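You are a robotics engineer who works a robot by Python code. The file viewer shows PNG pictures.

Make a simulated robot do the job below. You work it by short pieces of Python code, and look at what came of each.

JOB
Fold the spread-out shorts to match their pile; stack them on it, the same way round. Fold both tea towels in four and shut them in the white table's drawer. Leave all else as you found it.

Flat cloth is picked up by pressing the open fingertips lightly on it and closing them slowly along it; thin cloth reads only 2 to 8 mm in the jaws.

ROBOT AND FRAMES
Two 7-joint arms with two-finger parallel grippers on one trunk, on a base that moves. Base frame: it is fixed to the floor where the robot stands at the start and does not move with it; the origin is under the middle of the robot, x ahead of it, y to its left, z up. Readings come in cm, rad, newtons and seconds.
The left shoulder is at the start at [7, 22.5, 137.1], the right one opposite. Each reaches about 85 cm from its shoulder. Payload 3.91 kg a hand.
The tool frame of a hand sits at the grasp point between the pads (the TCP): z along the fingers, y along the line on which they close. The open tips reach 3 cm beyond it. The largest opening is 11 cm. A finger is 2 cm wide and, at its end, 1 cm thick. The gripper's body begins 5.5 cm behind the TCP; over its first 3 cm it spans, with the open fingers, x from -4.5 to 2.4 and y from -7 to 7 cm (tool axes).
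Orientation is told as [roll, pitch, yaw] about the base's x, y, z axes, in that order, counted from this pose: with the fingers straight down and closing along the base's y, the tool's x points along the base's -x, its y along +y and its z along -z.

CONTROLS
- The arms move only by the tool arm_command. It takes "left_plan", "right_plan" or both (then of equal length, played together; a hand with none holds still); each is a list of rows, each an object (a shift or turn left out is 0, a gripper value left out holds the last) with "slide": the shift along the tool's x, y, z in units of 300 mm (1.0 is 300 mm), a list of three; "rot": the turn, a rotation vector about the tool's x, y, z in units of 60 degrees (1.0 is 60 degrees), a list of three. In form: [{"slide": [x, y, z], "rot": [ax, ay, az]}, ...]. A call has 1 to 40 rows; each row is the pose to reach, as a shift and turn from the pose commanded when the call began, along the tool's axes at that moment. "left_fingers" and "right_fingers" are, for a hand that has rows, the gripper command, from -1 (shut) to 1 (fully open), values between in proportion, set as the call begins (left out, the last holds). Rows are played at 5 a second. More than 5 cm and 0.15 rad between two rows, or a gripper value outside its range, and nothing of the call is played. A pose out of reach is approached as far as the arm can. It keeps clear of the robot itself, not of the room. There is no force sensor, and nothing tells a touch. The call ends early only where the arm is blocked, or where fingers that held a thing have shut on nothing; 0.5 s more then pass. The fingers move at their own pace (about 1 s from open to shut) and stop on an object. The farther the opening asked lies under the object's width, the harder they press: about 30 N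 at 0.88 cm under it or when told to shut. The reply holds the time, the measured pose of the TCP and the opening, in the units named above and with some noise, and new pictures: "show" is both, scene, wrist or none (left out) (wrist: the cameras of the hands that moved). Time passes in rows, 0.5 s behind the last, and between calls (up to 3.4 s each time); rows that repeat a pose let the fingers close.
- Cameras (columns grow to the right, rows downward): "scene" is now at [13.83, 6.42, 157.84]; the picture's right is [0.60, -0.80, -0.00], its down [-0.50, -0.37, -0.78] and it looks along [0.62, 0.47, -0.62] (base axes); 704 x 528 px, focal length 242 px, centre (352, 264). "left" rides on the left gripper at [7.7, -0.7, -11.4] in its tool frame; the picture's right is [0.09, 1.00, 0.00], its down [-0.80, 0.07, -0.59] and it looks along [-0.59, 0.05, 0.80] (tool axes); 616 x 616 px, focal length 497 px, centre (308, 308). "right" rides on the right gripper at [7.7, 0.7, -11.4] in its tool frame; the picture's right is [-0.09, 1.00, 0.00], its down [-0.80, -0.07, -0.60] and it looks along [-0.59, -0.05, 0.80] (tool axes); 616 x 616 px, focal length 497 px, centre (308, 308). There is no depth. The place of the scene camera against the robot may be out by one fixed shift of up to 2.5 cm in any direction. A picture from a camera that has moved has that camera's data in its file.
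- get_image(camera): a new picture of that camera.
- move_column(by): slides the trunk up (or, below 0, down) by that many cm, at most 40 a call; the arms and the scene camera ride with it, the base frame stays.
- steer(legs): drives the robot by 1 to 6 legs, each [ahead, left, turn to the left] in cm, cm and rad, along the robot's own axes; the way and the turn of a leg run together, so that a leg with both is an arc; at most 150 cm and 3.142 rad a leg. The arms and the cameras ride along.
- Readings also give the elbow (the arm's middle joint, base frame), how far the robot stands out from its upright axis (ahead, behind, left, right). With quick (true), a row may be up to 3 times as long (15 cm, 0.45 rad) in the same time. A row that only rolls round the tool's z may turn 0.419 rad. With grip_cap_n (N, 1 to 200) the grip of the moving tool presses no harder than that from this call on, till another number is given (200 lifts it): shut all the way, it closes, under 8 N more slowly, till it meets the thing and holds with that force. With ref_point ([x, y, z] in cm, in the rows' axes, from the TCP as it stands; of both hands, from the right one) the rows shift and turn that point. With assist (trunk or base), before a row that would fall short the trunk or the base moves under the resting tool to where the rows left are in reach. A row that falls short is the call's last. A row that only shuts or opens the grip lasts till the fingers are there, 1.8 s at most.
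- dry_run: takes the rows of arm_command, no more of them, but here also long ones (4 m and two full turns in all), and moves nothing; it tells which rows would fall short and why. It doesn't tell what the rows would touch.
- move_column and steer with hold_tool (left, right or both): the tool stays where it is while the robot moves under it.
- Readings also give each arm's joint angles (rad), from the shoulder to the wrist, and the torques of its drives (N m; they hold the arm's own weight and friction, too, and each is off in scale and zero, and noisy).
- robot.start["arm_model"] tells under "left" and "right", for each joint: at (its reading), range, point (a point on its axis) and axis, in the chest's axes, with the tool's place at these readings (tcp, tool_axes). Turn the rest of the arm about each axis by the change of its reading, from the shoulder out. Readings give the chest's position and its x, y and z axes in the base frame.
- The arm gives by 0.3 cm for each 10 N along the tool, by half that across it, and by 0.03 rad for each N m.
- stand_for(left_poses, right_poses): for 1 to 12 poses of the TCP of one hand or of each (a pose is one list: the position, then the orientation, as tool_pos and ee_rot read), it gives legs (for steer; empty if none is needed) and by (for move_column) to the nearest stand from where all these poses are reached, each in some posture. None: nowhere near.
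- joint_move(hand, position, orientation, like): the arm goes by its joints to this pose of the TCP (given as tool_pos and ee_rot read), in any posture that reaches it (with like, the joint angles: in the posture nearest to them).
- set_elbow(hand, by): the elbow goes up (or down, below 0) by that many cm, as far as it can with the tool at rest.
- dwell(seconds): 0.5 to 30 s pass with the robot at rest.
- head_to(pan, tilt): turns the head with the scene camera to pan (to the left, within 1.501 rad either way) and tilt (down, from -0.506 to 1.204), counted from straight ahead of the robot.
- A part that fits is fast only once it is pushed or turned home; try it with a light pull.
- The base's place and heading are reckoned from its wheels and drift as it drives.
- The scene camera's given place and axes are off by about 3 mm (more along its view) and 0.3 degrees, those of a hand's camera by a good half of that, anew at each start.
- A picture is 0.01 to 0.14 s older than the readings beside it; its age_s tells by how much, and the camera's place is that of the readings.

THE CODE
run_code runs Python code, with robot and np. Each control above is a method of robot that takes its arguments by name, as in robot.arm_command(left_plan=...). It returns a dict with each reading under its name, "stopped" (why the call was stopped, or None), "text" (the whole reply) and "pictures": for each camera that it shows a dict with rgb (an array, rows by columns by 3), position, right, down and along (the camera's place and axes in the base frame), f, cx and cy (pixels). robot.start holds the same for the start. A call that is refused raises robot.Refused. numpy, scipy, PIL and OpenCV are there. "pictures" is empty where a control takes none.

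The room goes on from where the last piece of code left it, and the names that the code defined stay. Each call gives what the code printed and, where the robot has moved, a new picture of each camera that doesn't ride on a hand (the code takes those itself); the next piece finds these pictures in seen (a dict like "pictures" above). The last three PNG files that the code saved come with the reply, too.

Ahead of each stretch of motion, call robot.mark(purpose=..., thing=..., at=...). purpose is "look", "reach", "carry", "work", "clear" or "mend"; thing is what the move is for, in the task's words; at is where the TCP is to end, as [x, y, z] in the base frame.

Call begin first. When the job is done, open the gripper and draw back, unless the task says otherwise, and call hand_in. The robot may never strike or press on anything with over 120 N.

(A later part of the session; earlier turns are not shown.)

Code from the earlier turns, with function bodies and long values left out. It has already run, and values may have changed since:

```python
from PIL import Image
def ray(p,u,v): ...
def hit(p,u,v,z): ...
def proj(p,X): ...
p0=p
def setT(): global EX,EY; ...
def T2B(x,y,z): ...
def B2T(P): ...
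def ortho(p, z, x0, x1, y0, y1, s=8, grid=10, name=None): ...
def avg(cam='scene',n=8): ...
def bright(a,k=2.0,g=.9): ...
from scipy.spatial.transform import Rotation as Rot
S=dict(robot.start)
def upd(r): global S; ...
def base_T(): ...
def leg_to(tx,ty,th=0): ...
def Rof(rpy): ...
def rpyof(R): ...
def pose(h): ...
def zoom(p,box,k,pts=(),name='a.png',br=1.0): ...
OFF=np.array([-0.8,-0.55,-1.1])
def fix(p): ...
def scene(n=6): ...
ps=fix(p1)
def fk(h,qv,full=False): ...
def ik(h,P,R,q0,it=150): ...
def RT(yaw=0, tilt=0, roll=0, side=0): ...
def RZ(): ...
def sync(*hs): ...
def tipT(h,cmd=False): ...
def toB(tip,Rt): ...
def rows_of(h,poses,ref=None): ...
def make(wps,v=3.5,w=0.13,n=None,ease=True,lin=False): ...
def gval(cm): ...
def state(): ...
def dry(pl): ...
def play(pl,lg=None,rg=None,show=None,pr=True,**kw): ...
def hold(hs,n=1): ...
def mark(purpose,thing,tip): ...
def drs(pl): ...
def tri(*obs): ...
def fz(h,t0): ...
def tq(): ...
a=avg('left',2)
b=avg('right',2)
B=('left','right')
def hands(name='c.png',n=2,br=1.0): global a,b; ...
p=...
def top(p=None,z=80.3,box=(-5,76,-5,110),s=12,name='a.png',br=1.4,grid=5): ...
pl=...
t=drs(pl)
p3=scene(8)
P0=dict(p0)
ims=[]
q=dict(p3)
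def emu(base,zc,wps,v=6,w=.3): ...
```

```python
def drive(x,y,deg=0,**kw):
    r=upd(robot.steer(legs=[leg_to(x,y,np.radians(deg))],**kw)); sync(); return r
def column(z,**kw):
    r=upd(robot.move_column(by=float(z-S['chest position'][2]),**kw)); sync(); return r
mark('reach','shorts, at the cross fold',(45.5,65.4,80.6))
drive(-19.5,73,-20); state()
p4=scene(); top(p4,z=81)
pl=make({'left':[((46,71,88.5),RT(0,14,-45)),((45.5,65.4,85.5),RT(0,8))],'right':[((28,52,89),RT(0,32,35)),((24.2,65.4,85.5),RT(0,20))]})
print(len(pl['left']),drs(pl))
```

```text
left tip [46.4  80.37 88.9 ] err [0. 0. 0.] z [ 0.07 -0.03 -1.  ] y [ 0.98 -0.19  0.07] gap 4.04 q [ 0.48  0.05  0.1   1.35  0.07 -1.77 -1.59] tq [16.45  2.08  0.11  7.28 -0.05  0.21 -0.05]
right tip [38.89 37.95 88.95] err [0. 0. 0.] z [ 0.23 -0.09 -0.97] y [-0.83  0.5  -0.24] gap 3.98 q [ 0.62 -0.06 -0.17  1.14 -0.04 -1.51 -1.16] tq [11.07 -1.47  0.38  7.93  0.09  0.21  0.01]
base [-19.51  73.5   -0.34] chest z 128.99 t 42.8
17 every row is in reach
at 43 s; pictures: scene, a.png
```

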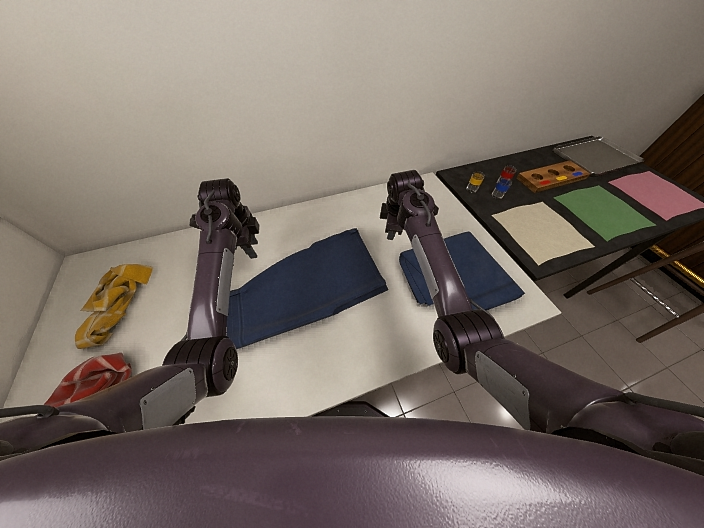

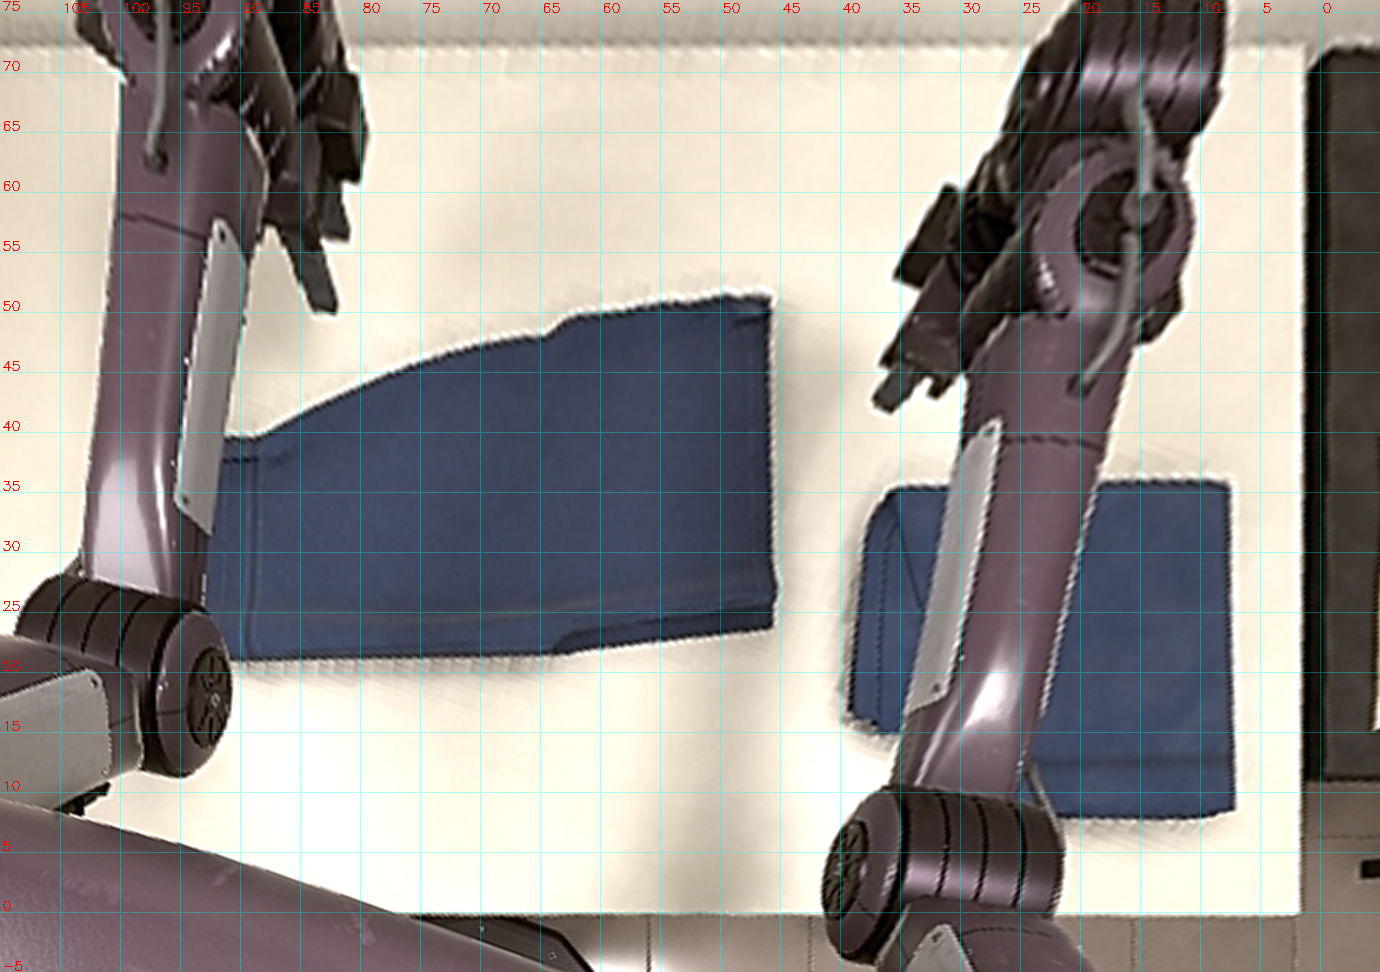

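```python
pl=make({'left':[((46,71,88.5),RT(0,14,-45)),((45.0,65.8,85),RT(0,8))],'right':[((28,52,89),RT(0,30,35)),((25.3,65.8,85),RT(0,16))]})
t=drs(pl); print(t)
if t.startswith('every') and play(pl,lg=6,rg=6):
    hands(br=1.4)
    Image.fromarray(np.hstack([ortho(a,80.8,35,55,55,76,s=30,grid=1),ortho(b,81.3,15,35,55,76,s=30,grid=1)])).save('a.png')
```

```text
every row is in reach
left tip [45.01 65.75 84.99] err [ 0.01 -0.05 -0.01] z [ 0.14  0.   -0.99] y [-0.  1.  0.] gap 5.96 q [ 0.61 -0.12 -0.27  1.04  0.68 -1.53 -0.05] tq [17.14 -2.52 -0.06  7.77 -0.01  0.22 -0.08]
right tip [25.27 65.69 84.92] err [-0.03 -0.11 -0.08] z [ 0.28 -0.   -0.96] y [-0.01  1.   -0.  ] gap 5.98 q [ 0.23 -0.07 -0.92  1.59  0.69 -1.54 -0.11] tq [ 5.19 -6.7   0.83  7.55 -0.03  0.17  0.08]
base [-19.52  73.51  -0.34] chest z 128.95 t 47.8
at 48 s; pictures: scene, c.png, a.png
```

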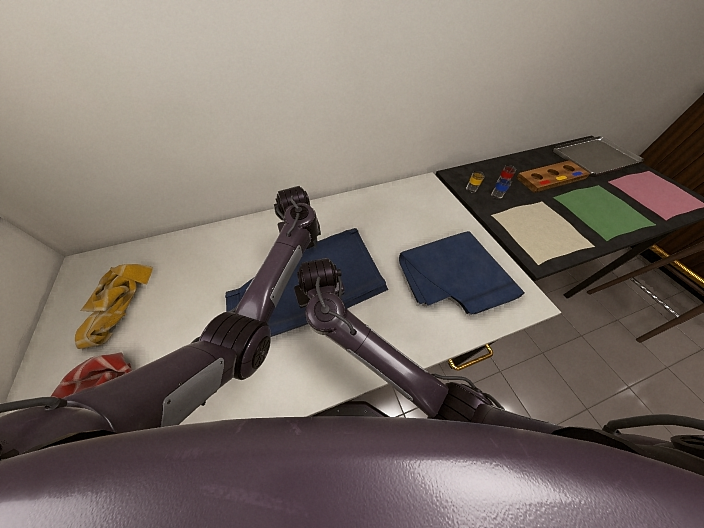

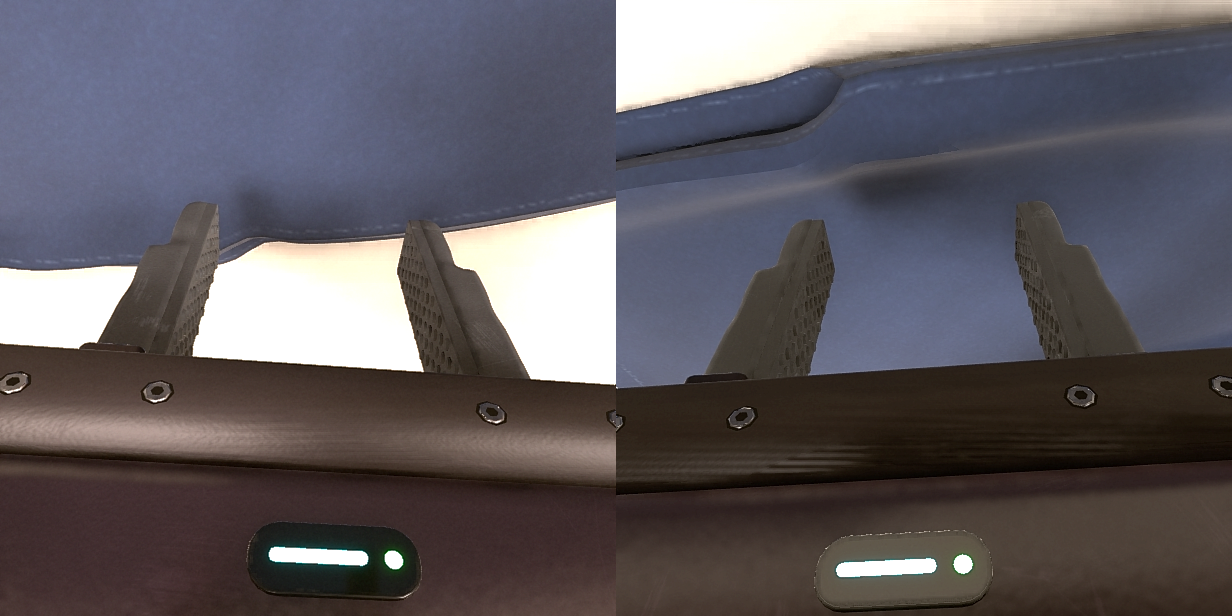

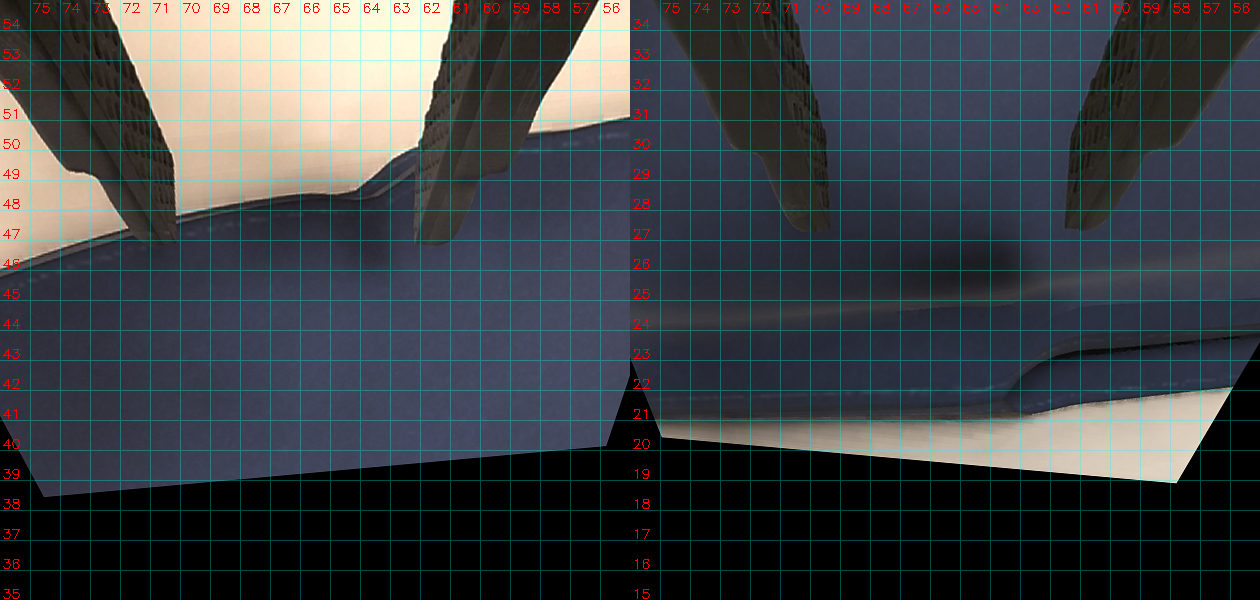

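```python
play(make({'left':[((45.5,65.9,82),None)],'right':[((25.2,65.6,82.6),None)]},v=2),pr=False)
T0=tq()
play(make({'left':[((45.5,65.9,80.3),None)],'right':[((25.2,65.6,80.45),None)]},v=.8))
print([(h,fz(h,T0[h])) for h in T0])
hands('b.png',br=1.4)
```

```text
left tip [45.62 65.88 80.59] err [ 0.12 -0.02  0.29] z [ 0.14 -0.   -0.99] y [-0.  1. -0.] gap 5.94 q [ 0.63 -0.16 -0.15  0.88  0.59 -1.36 -0.03] tq [16.05 -2.94 -0.09  5.81 -0.18  0.37 -0.05]
right tip [25.22 65.56 80.75] err [ 0.02 -0.04  0.3 ] z [ 0.28 -0.   -0.96] y [-0.01  1.   -0.  ] gap 6.0 q [ 0.15 -0.11 -0.85  1.5   0.64 -1.4  -0.13] tq [ 3.11 -5.23 -0.05  5.14  0.   -0.22  0.12]
base [-19.52  73.51  -0.34] chest z 128.97 t 50.4
[('left', 4.067148132684264), ('right', 6.521325842478323)]
at 51 s; pictures: scene, b.png
```

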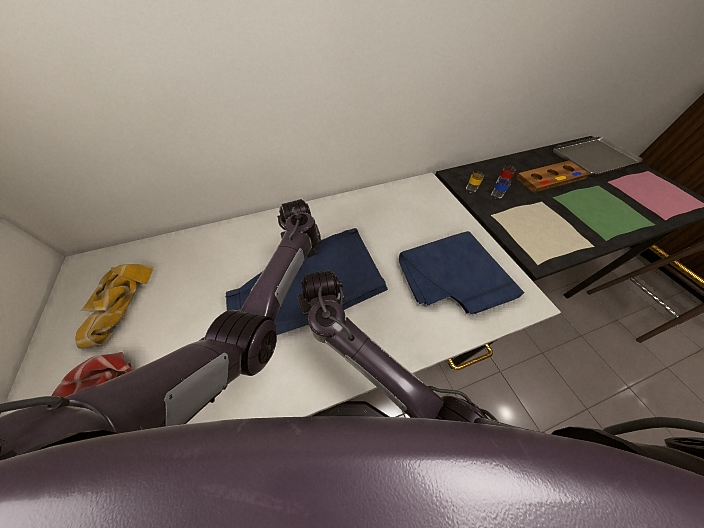

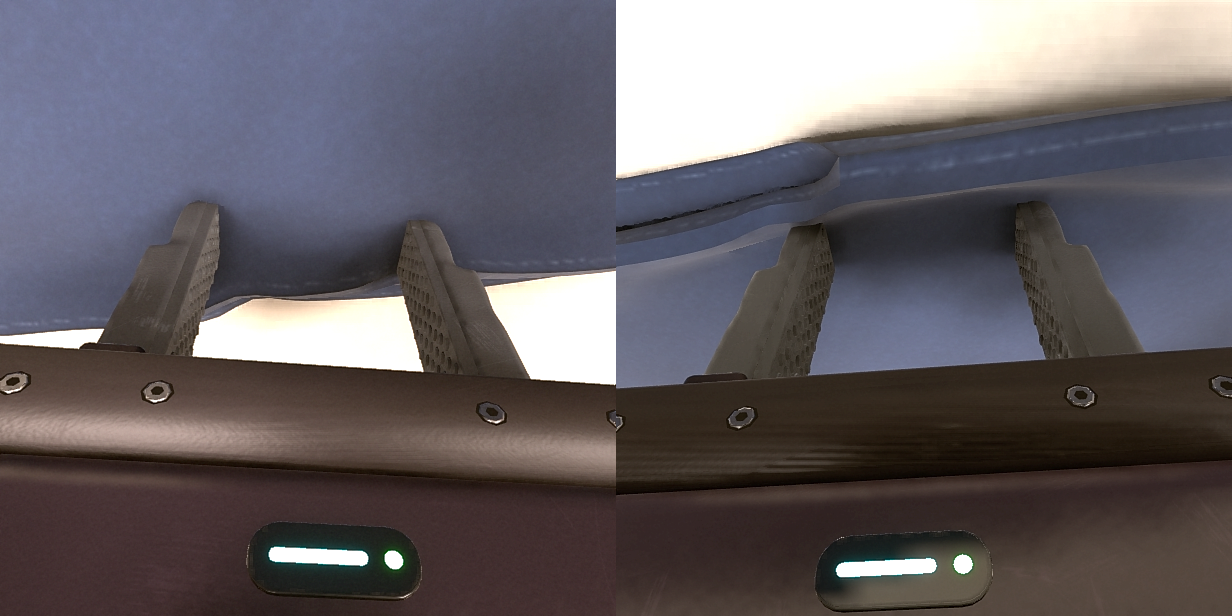

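```python
play(hold(B,1),lg=0,rg=0,grip_cap_n=7.5)
hands(br=1.4); top(z=81)
```

```text
left tip [45.68 65.8  80.58] err [ 0.18 -0.1   0.28] z [ 0.14  0.   -0.99] y [-0.  1.  0.] gap 1.2 q [ 0.63 -0.16 -0.16  0.87  0.59 -1.36 -0.02] tq [15.02 -3.07 -0.32  6.27 -0.11  0.31 -0.14]
right tip [25.26 65.61 80.7 ] err [0.06 0.01 0.25] z [ 0.28  0.01 -0.96] y [-0.  1.  0.] gap 1.6 q [ 0.14 -0.12 -0.84  1.5   0.63 -1.4  -0.13] tq [ 3.2  -5.6   0.08  5.52 -0.04 -0.21  0.03]
base [-19.52  73.51  -0.34] chest z 128.96 t 57.5
at 58 s; pictures: scene, c.png, a.png
```

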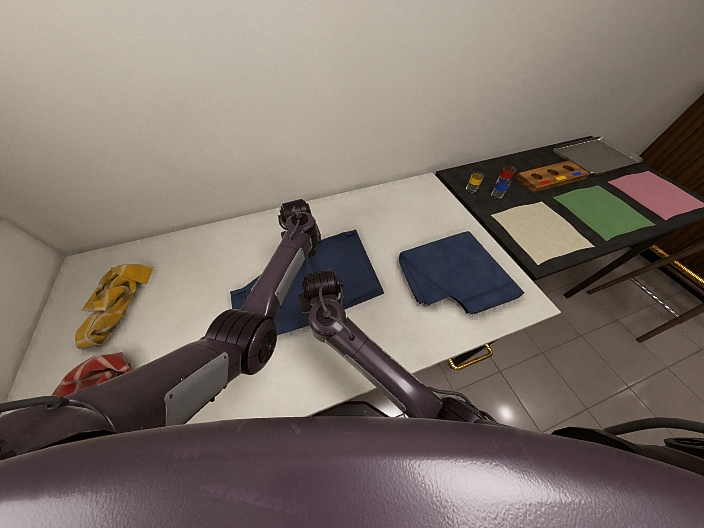

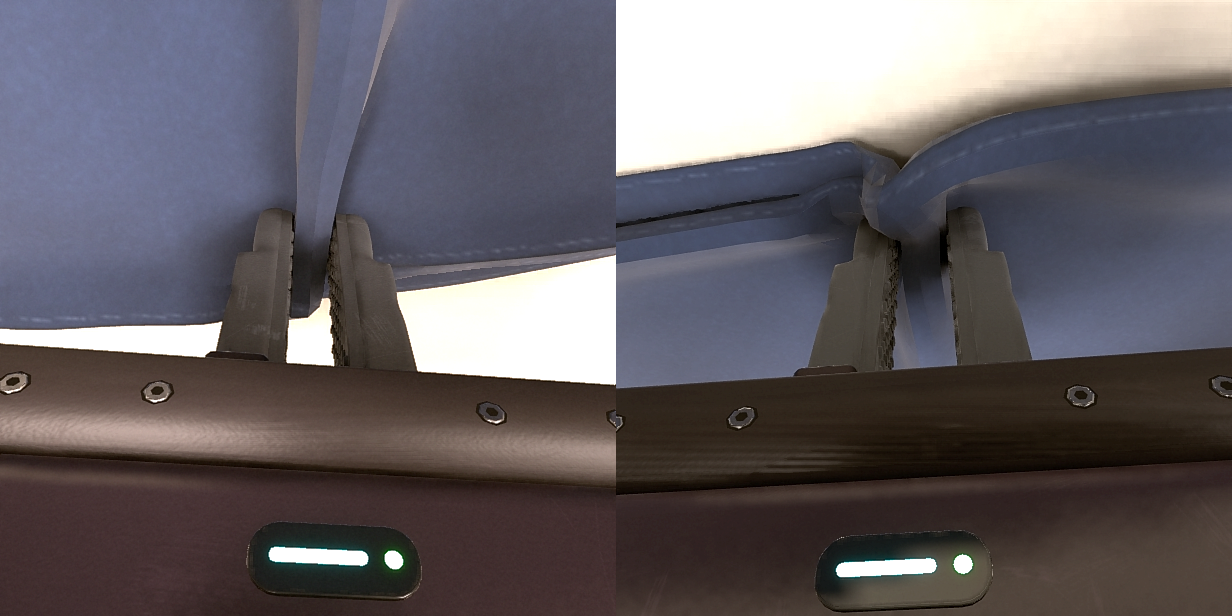

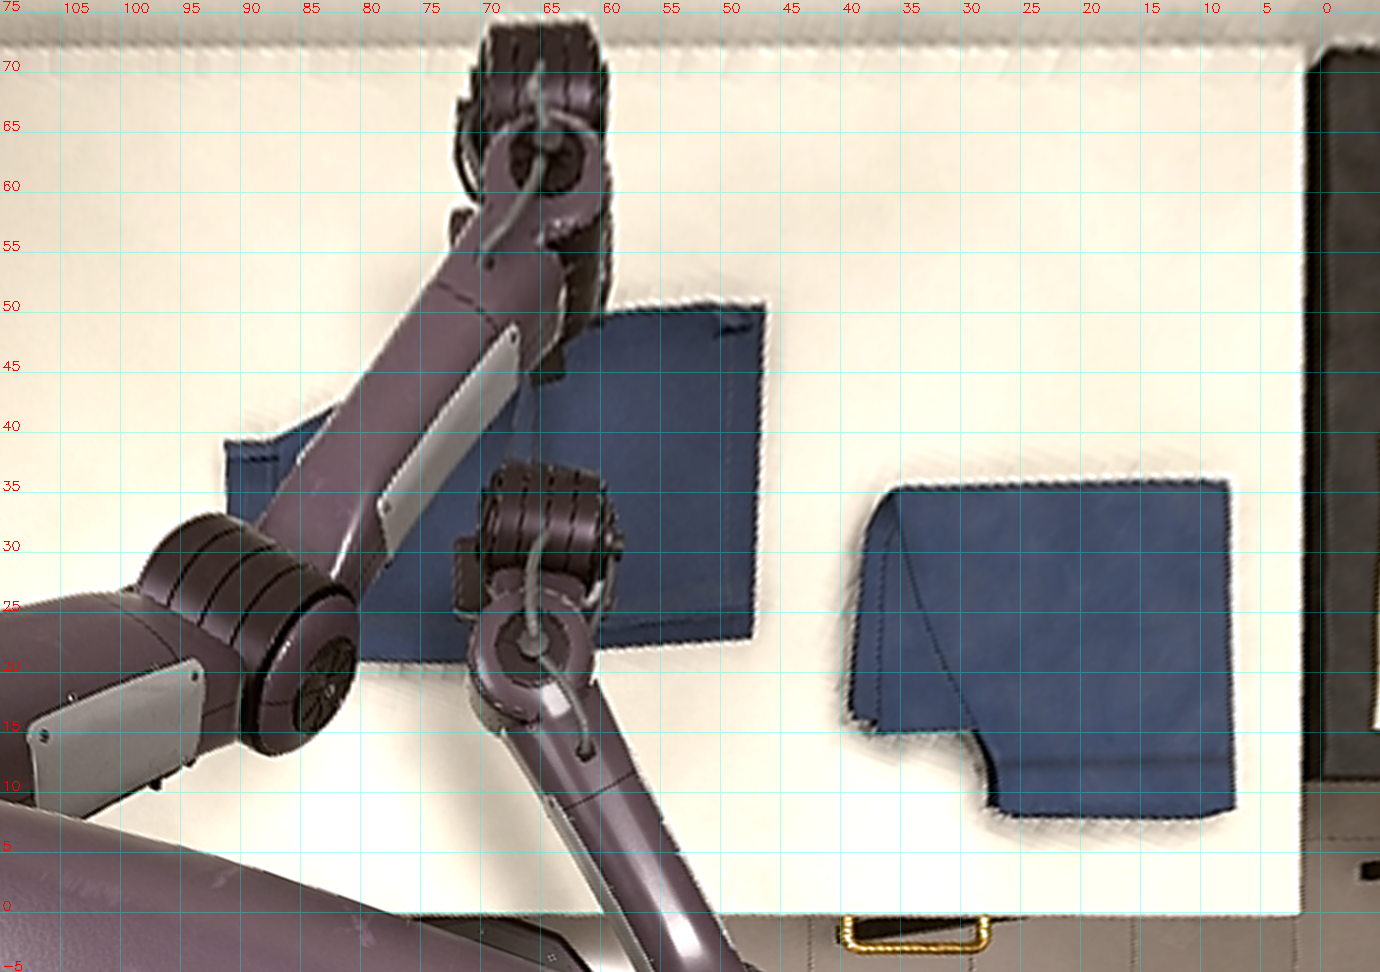

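```python
state()
a=avg('left',6); b=avg('right',6)
z1=zoom(a,(200,180,480,360),5,name='a.png',br=2.0); z2=zoom(b,(150,80,430,330),5,name='b.png',br=2.0)
q=scene(8); q['rgb']=bright(q['rgb'],2.4); _=ortho(q,81,15,56,40,98,s=24,grid=5,name='c.png')
```

```text
left tip [45.68 65.8  80.58] err [ 0.18 -0.1   0.28] z [ 0.14  0.   -0.99] y [-0.  1.  0.] gap 1.2 q [ 0.63 -0.16 -0.16  0.87  0.59 -1.36 -0.02] tq [15.02 -3.07 -0.32  6.27 -0.11  0.31 -0.14]
right tip [25.26 65.61 80.7 ] err [0.06 0.01 0.25] z [ 0.28  0.01 -0.96] y [-0.  1.  0.] gap 1.6 q [ 0.14 -0.12 -0.84  1.5   0.63 -1.4  -0.13] tq [ 3.2  -5.6   0.08  5.52 -0.04 -0.21  0.03]
base [-19.52  73.51  -0.34] chest z 128.96 t 57.5
at 58 s; pictures: a.png, b.png, c.png
```

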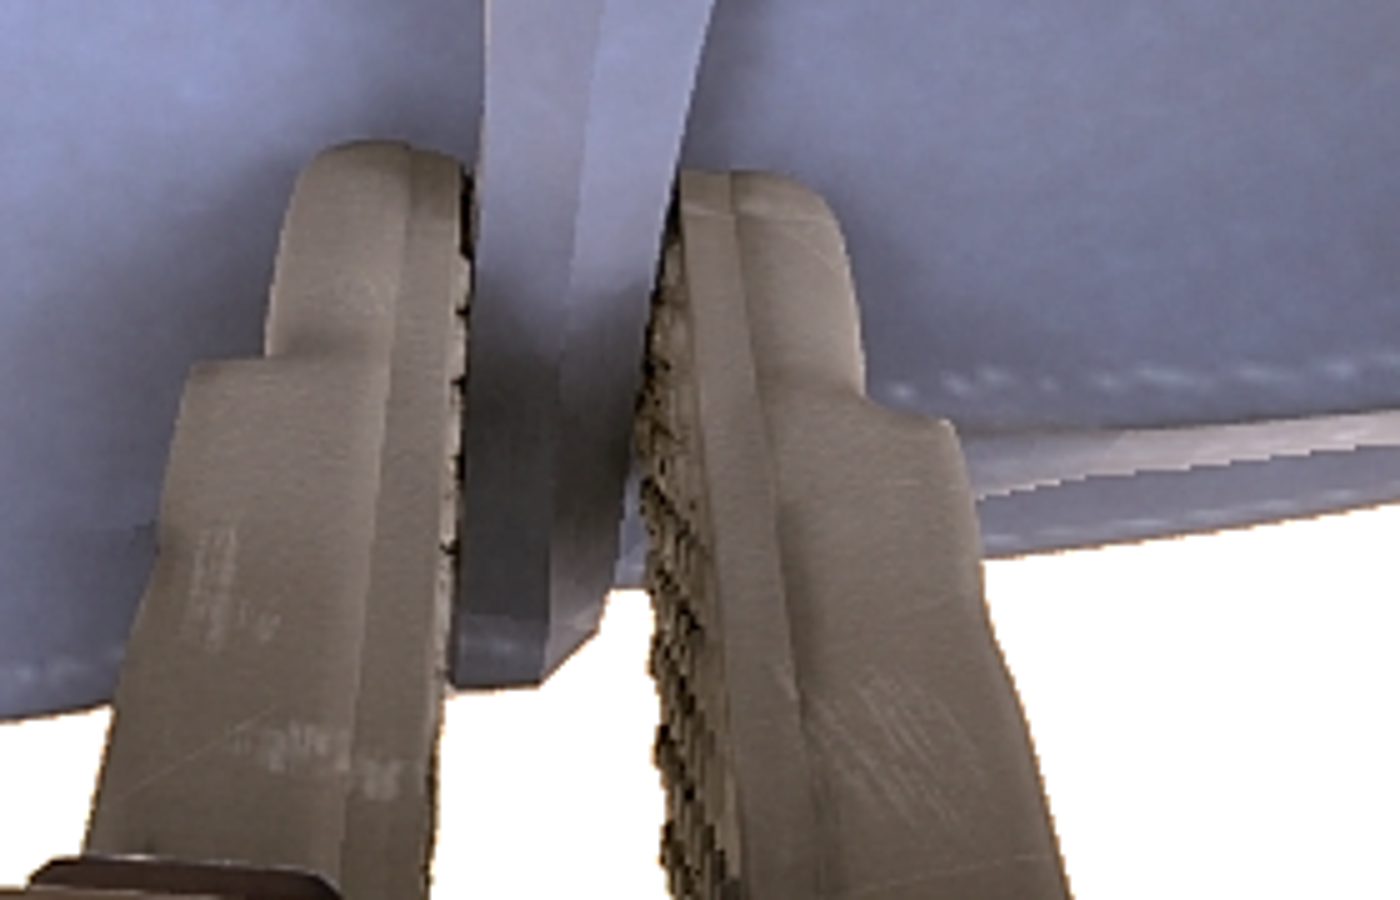

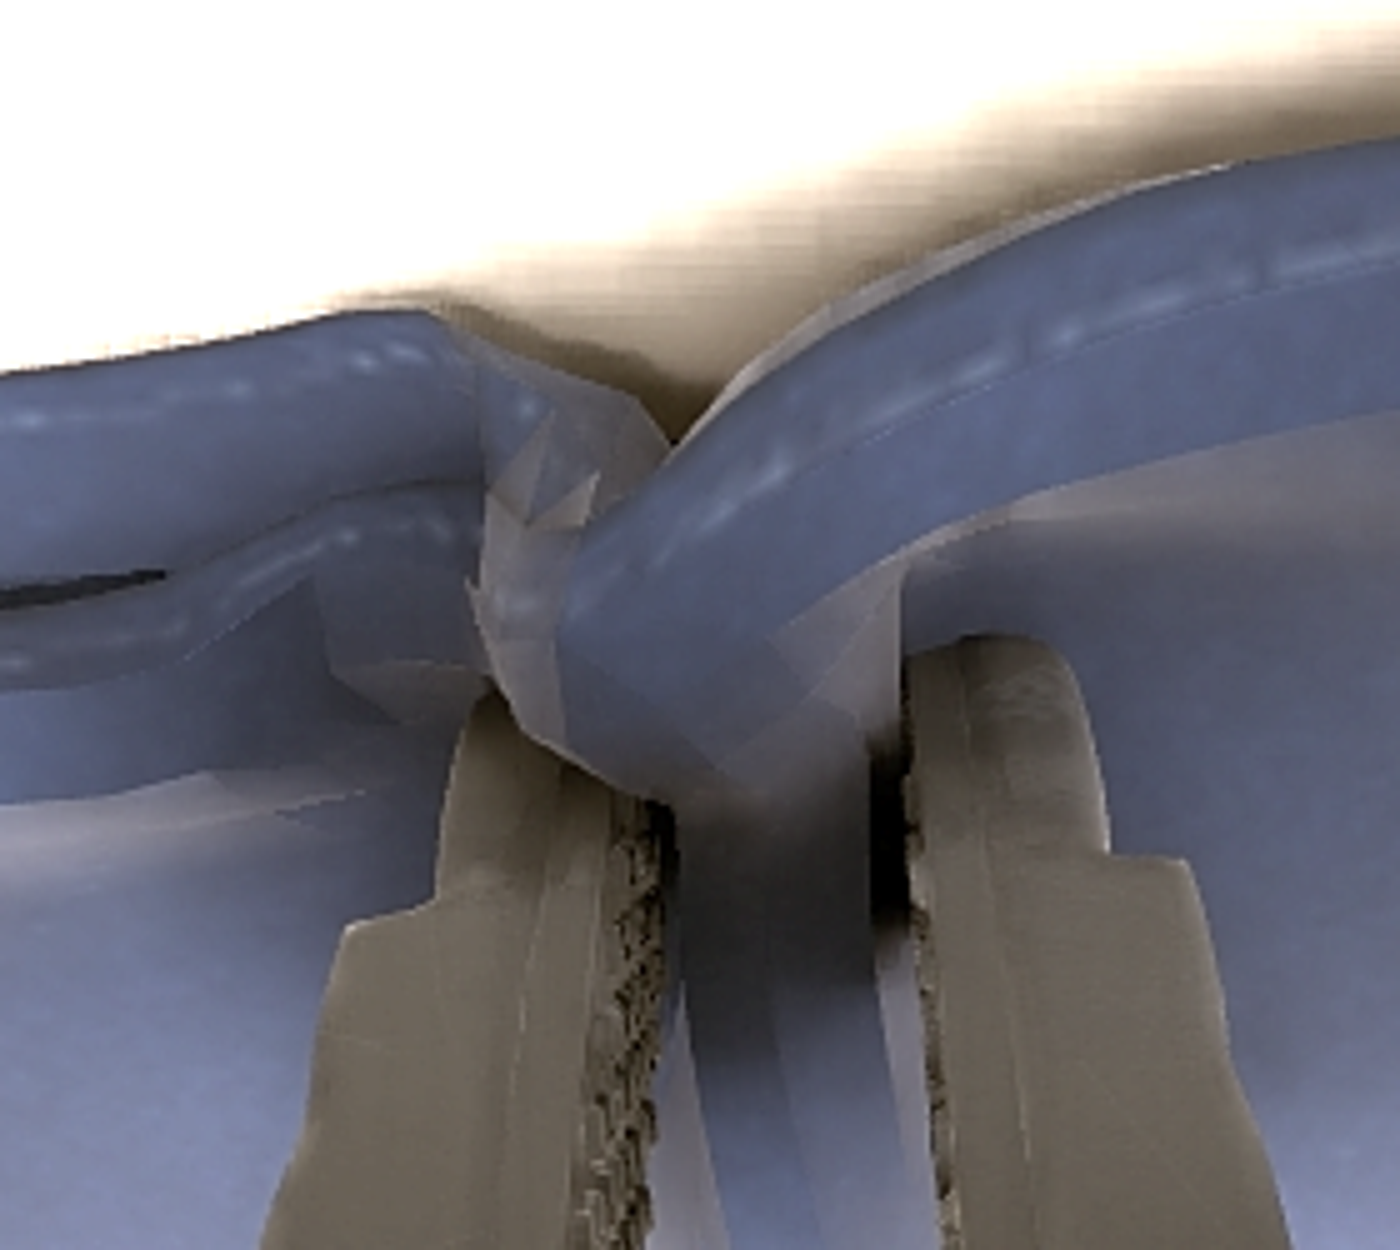

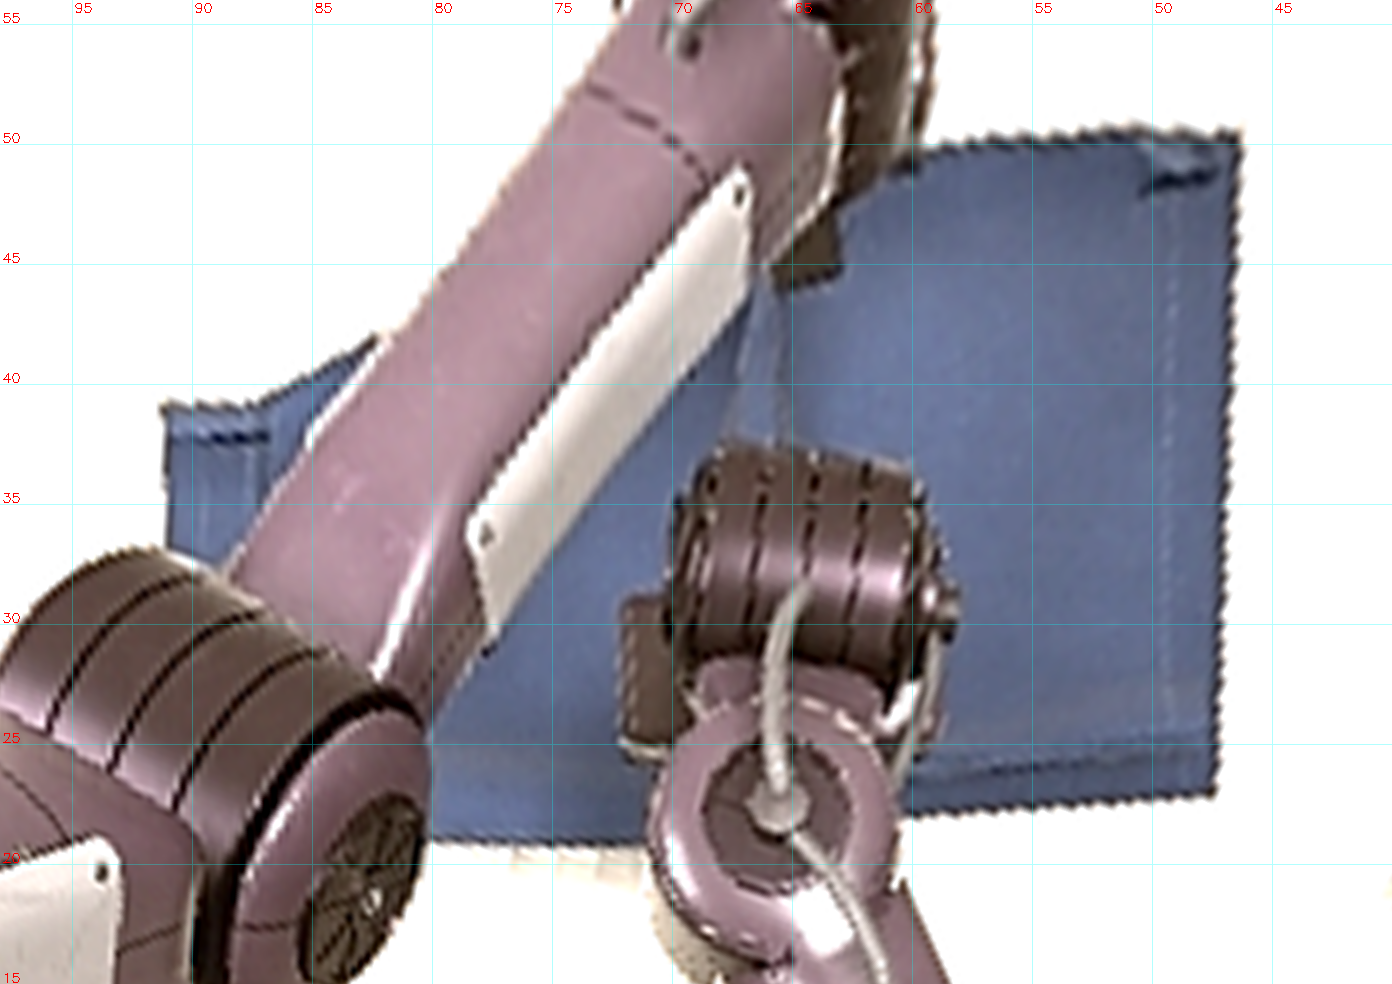

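```python
mark('carry','shorts onto the pile',(33,33,84))
play(hold(B,1),lg=0,rg=0,grip_cap_n=25)
hands('b.png',br=1.4)
```

```text
left tip [45.64 65.82 80.59] err [ 0.14 -0.08  0.29] z [ 0.14 -0.   -0.99] y [-0.  1. -0.] gap 1.04 q [ 0.63 -0.16 -0.15  0.87  0.59 -1.37 -0.03] tq [15.63 -2.84 -0.05  6.04 -0.13  0.31 -0.01]
right tip [25.29 65.65 80.72] err [0.09 0.05 0.27] z [ 0.28  0.   -0.96] y [-0.  1.  0.] gap 0.86 q [ 0.15 -0.12 -0.84  1.5   0.63 -1.4  -0.13] tq [ 2.8  -4.9   0.02  4.76  0.03 -0.36  0.15]
base [-19.52  73.51  -0.34] chest z 128.96 t 58.4
at 58 s; pictures: scene, b.png
```

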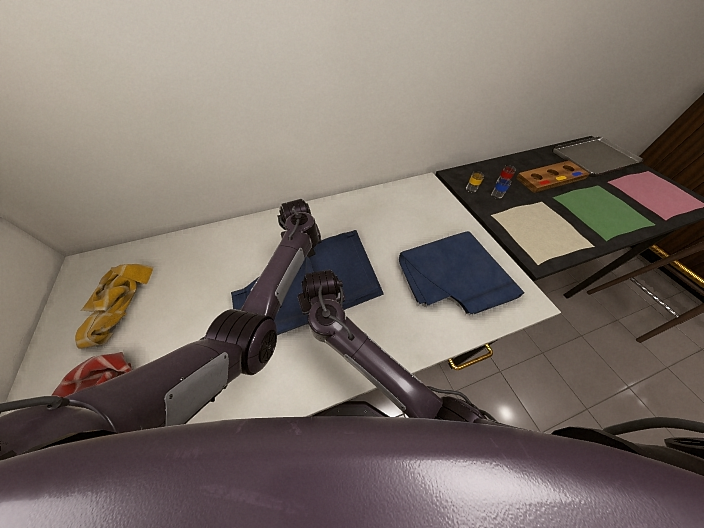

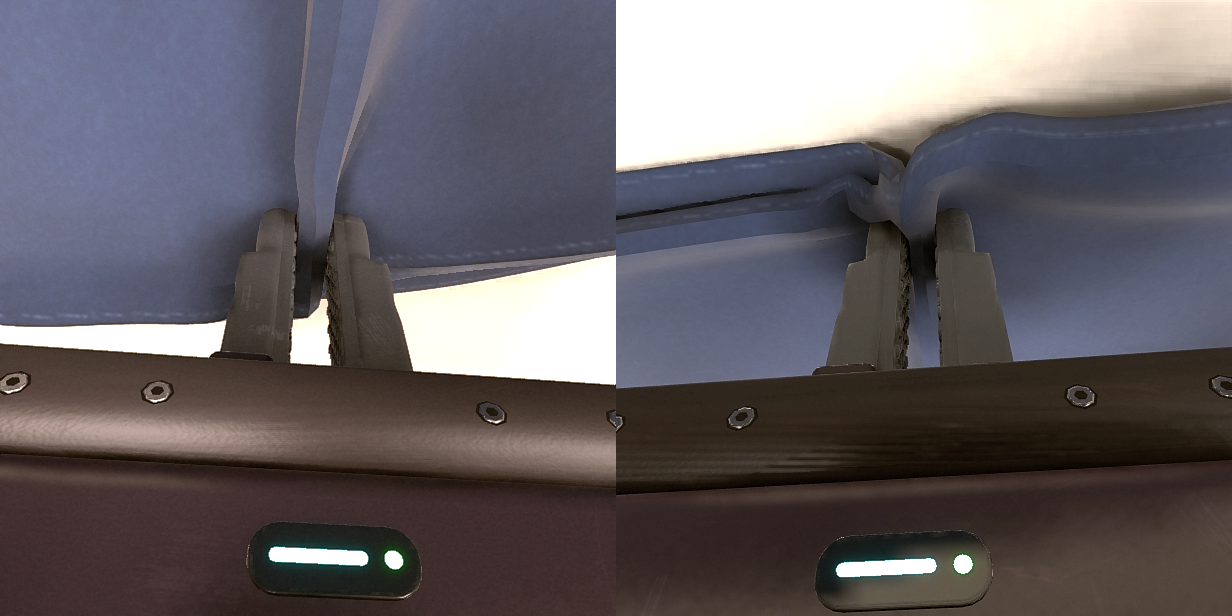

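```python
play(make({'left':[((45.5,65.9,85.5),RT(0,12))],'right':[((25.2,65.6,85.6),RT(0,20))]},v=1.5))
hands('b.png',br=1.4)
q=scene(8); q['rgb']=bright(q['rgb'],2.4); _=ortho(q,81,15,56,40,98,s=24,grid=5,name='c.png')
```

```text
left tip [45.6  65.95 85.52] err [0.1  0.05 0.02] z [ 0.21  0.   -0.98] y [-0.  1. -0.] gap 1.02 q [ 0.58 -0.1  -0.29  1.09  0.7  -1.49 -0.05] tq [17.05 -3.2   0.72  7.55 -0.13  0.5  -0.13]
right tip [25.21 65.56 85.57] err [ 0.01 -0.04 -0.03] z [ 0.34  0.01 -0.94] y [-0.  1.  0.] gap 0.7 q [ 0.2  -0.03 -0.94  1.66  0.7  -1.49 -0.09] tq [ 4.83 -6.28  1.3   7.71 -0.05  0.2   0.05]
base [-19.52  73.51  -0.34] chest z 128.95 t 59.8
at 60 s; pictures: scene, b.png, c.png
```

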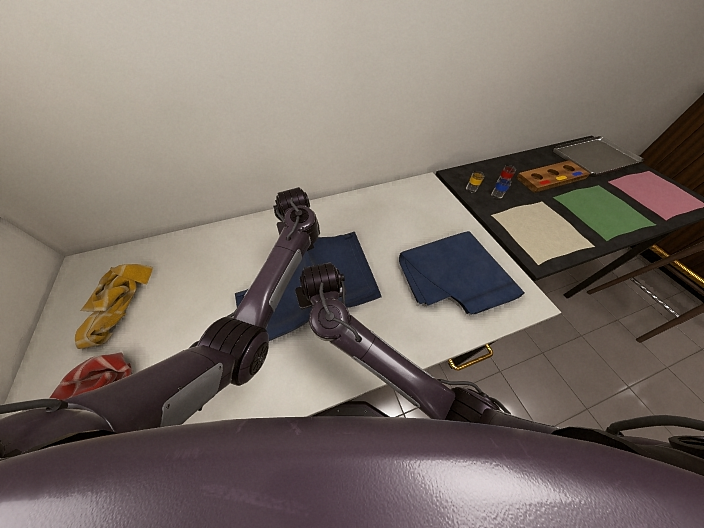

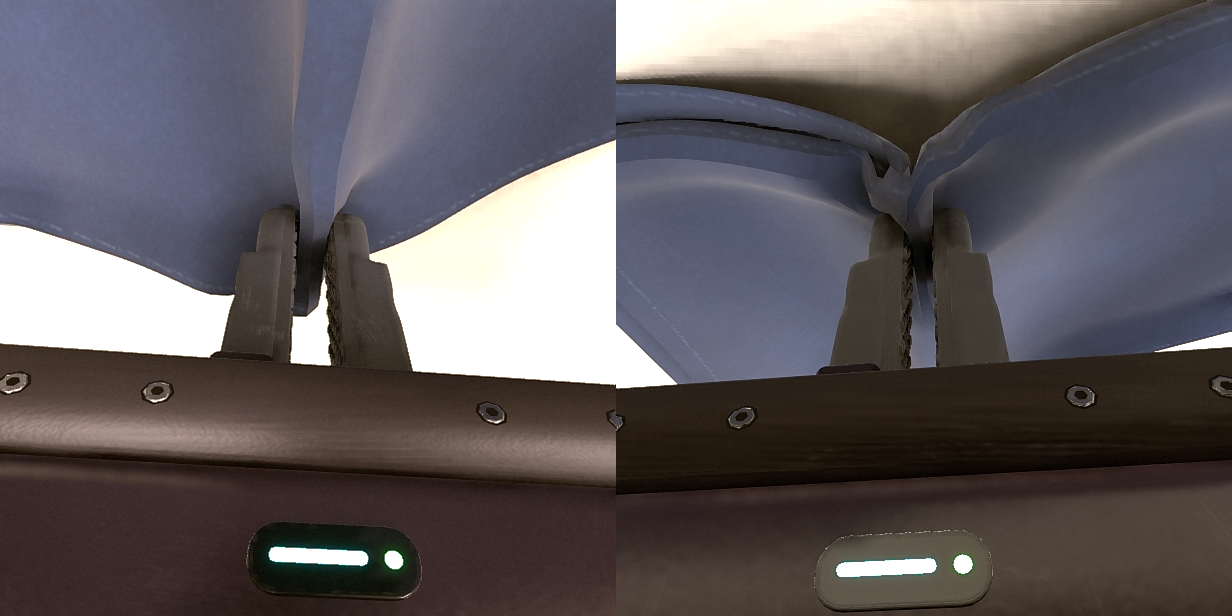

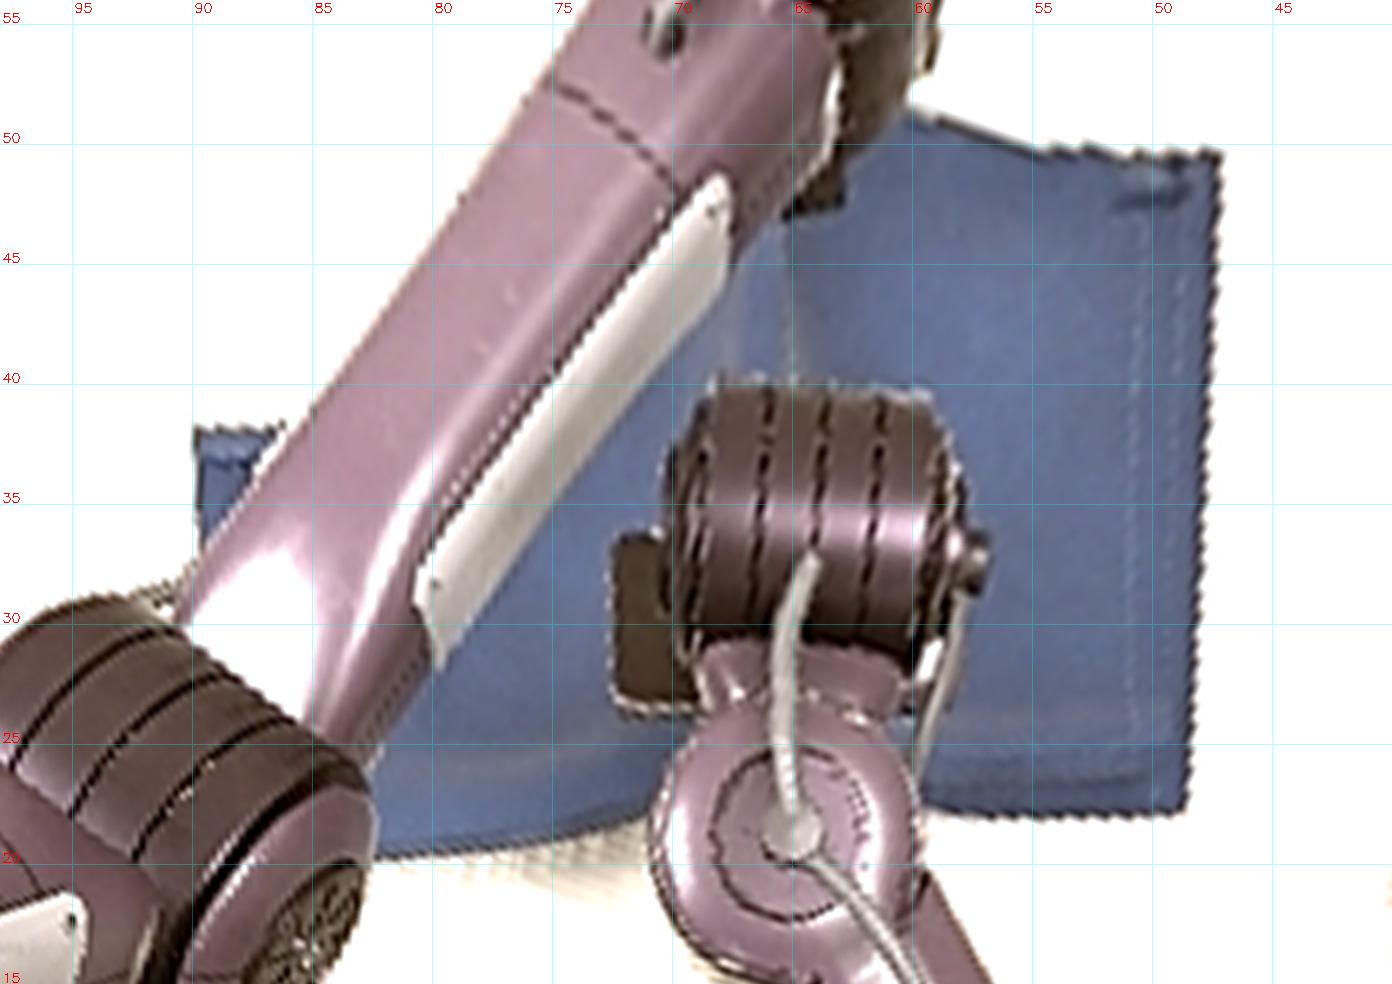

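```python
column(144); state()
hands('b.png',br=1.4)
p=scene(8); _=zoom(p,(210,190,430,380),6,name='a.png',br=2.2)
def pair(C,phi,d,z):
    u=np.array([np.cos(np.radians(phi)),np.sin(np.radians(phi))])*d/2
    return np.r_[np.array(C)+u,z],np.r_[np.array(C)-u,z]
D=20.3
bx,by,bh=base_T(); hd=np.degrees(bh)
def rb(f,l): return np.array([bx+f*np.cos(bh)-l*np.sin(bh),by+f*np.sin(bh)+l*np.cos(bh)])
L1,R1=pair((34,65.5),8,D,106.5); L2,R2=pair((27,63),40,D,109.5); L3,R3=pair(rb(42,0),hd+92,D,110)
w={'left':[(L1,RT(0,20,7)),(L2,RT(-10,28,49)),(L3,RT(hd,26,91))],'right':[(R1,RT(10,30,-3)),(R2,RT(10,36,29)),(R3,RT(hd,26,91))]}
pl=make(w,v=3,w=.11); print(len(pl['left']),drs(pl))
```

```text
left tip [ 45.6   65.92 100.43] err [0. 0. 0.] z [ 0.21  0.   -0.98] y [-0.  1.  0.] gap 1.02 q [ 0.58 -0.1  -0.29  1.1   0.68 -1.49 -0.03] tq [17.54 -2.44 -0.02  8.16  0.07  0.31 -0.05]
right tip [ 25.25  65.54 100.48] err [0. 0. 0.] z [ 0.34  0.01 -0.94] y [-0.  1.  0.] gap 0.7 q [ 0.2  -0.04 -0.94  1.65  0.72 -1.49 -0.11] tq [ 5.06 -5.88  1.01  8.51  0.02  0.24  0.07]
base [-19.52  73.51  -0.34] chest z 143.99 t 62.7
17 every row is in reach
at 64 s; pictures: scene, b.png, a.png
```

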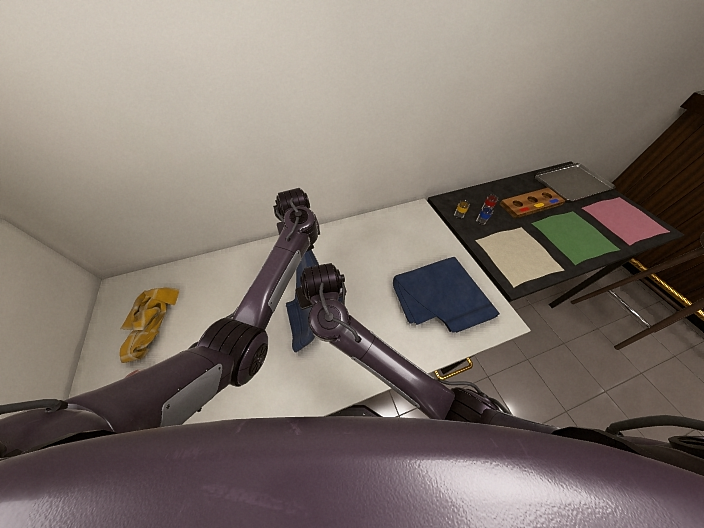

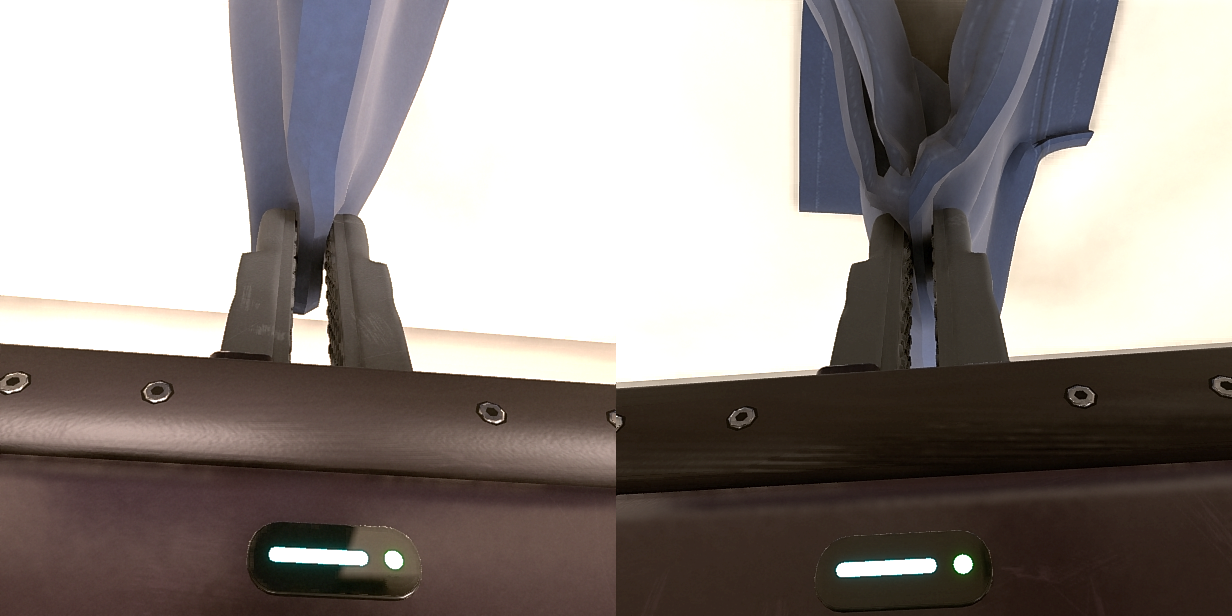

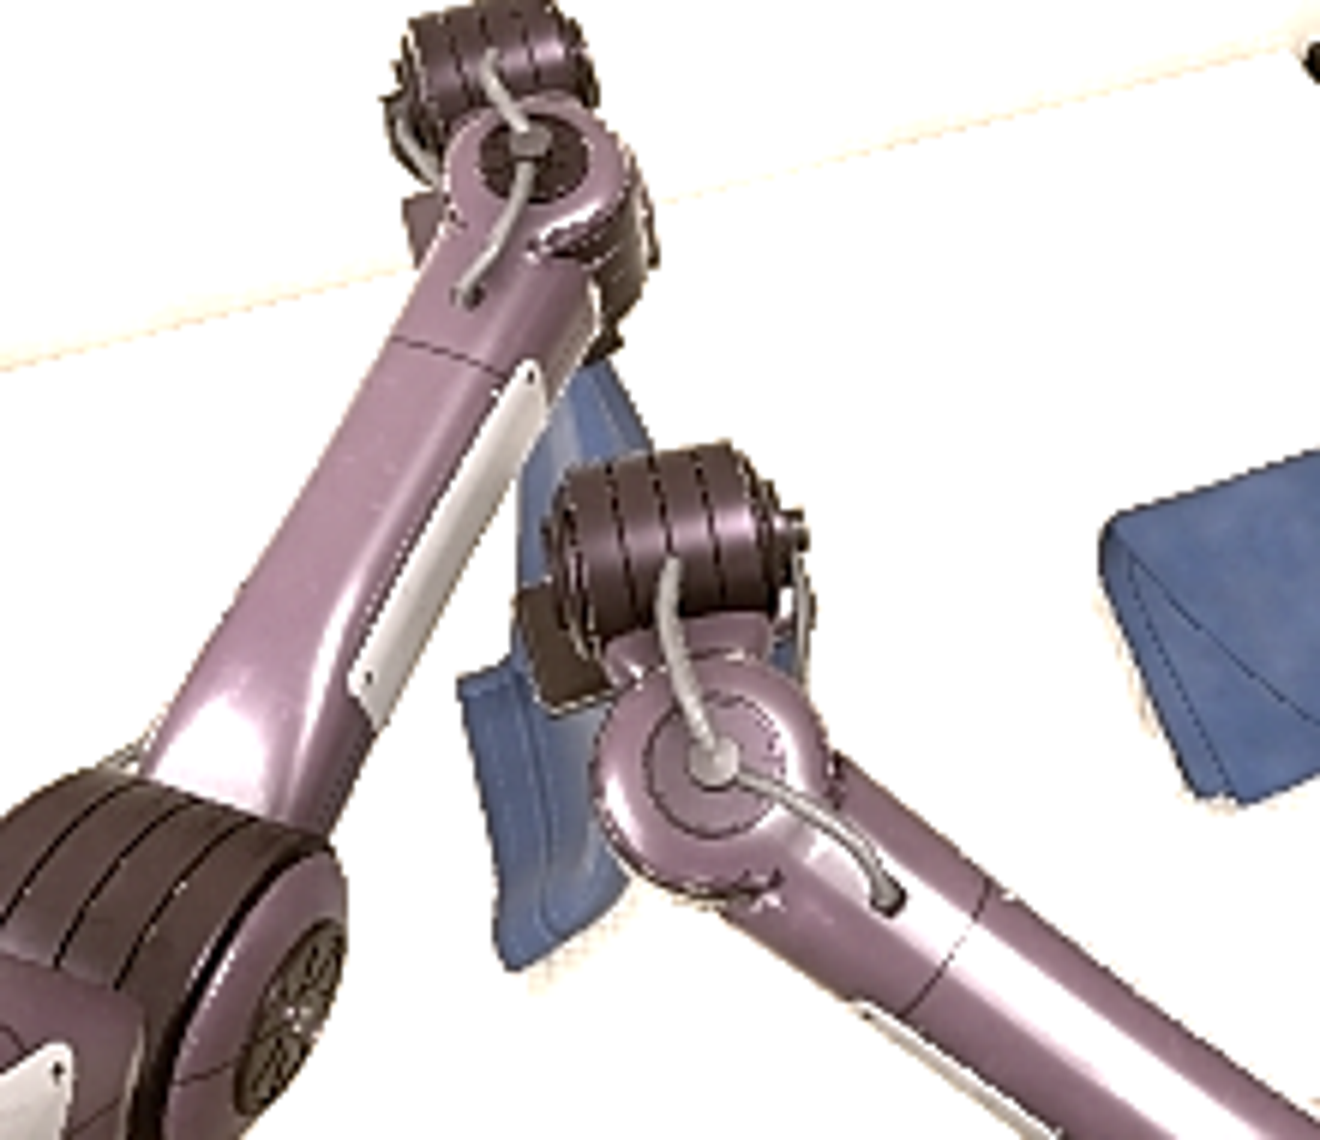

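```python
b=avg('right',6)
for z in(80.3,83,86): print(z,B2T(hit(b,184,212,z)),B2T(hit(b,187,0,z)),B2T(hit(b,474,138,z)),B2T(hit(b,500,0,z)))
_=zoom(b,(150,0,520,330),4,name='a.png',br=2.4)
for X in [(48,65.6,97),(50,65,83),(45,60,81)]: print(proj(b,T2B(*X)),proj(p,T2B(*X)))
```

```text
80.3 [43.31 54.03 80.3 ] [26.61 59.05 80.3 ] [38.14 77.78 80.3 ] [28.33 77.37 80.3 ]
83 [40.69 55.08 83.  ] [25.43 59.67 83.  ] [35.97 76.77 83.  ] [27.01 76.4  83.  ]
86 [37.78 56.24 86.  ] [24.13 60.35 86.  ] [33.55 75.65 86.  ] [25.54 75.32 86.  ]
[331.26 406.59] [305.47 246.95]
[316.87 274.46] [311.33 265.49]
[255.53 226.02] [327.53 274.67]
at 65 s; pictures: a.png
```

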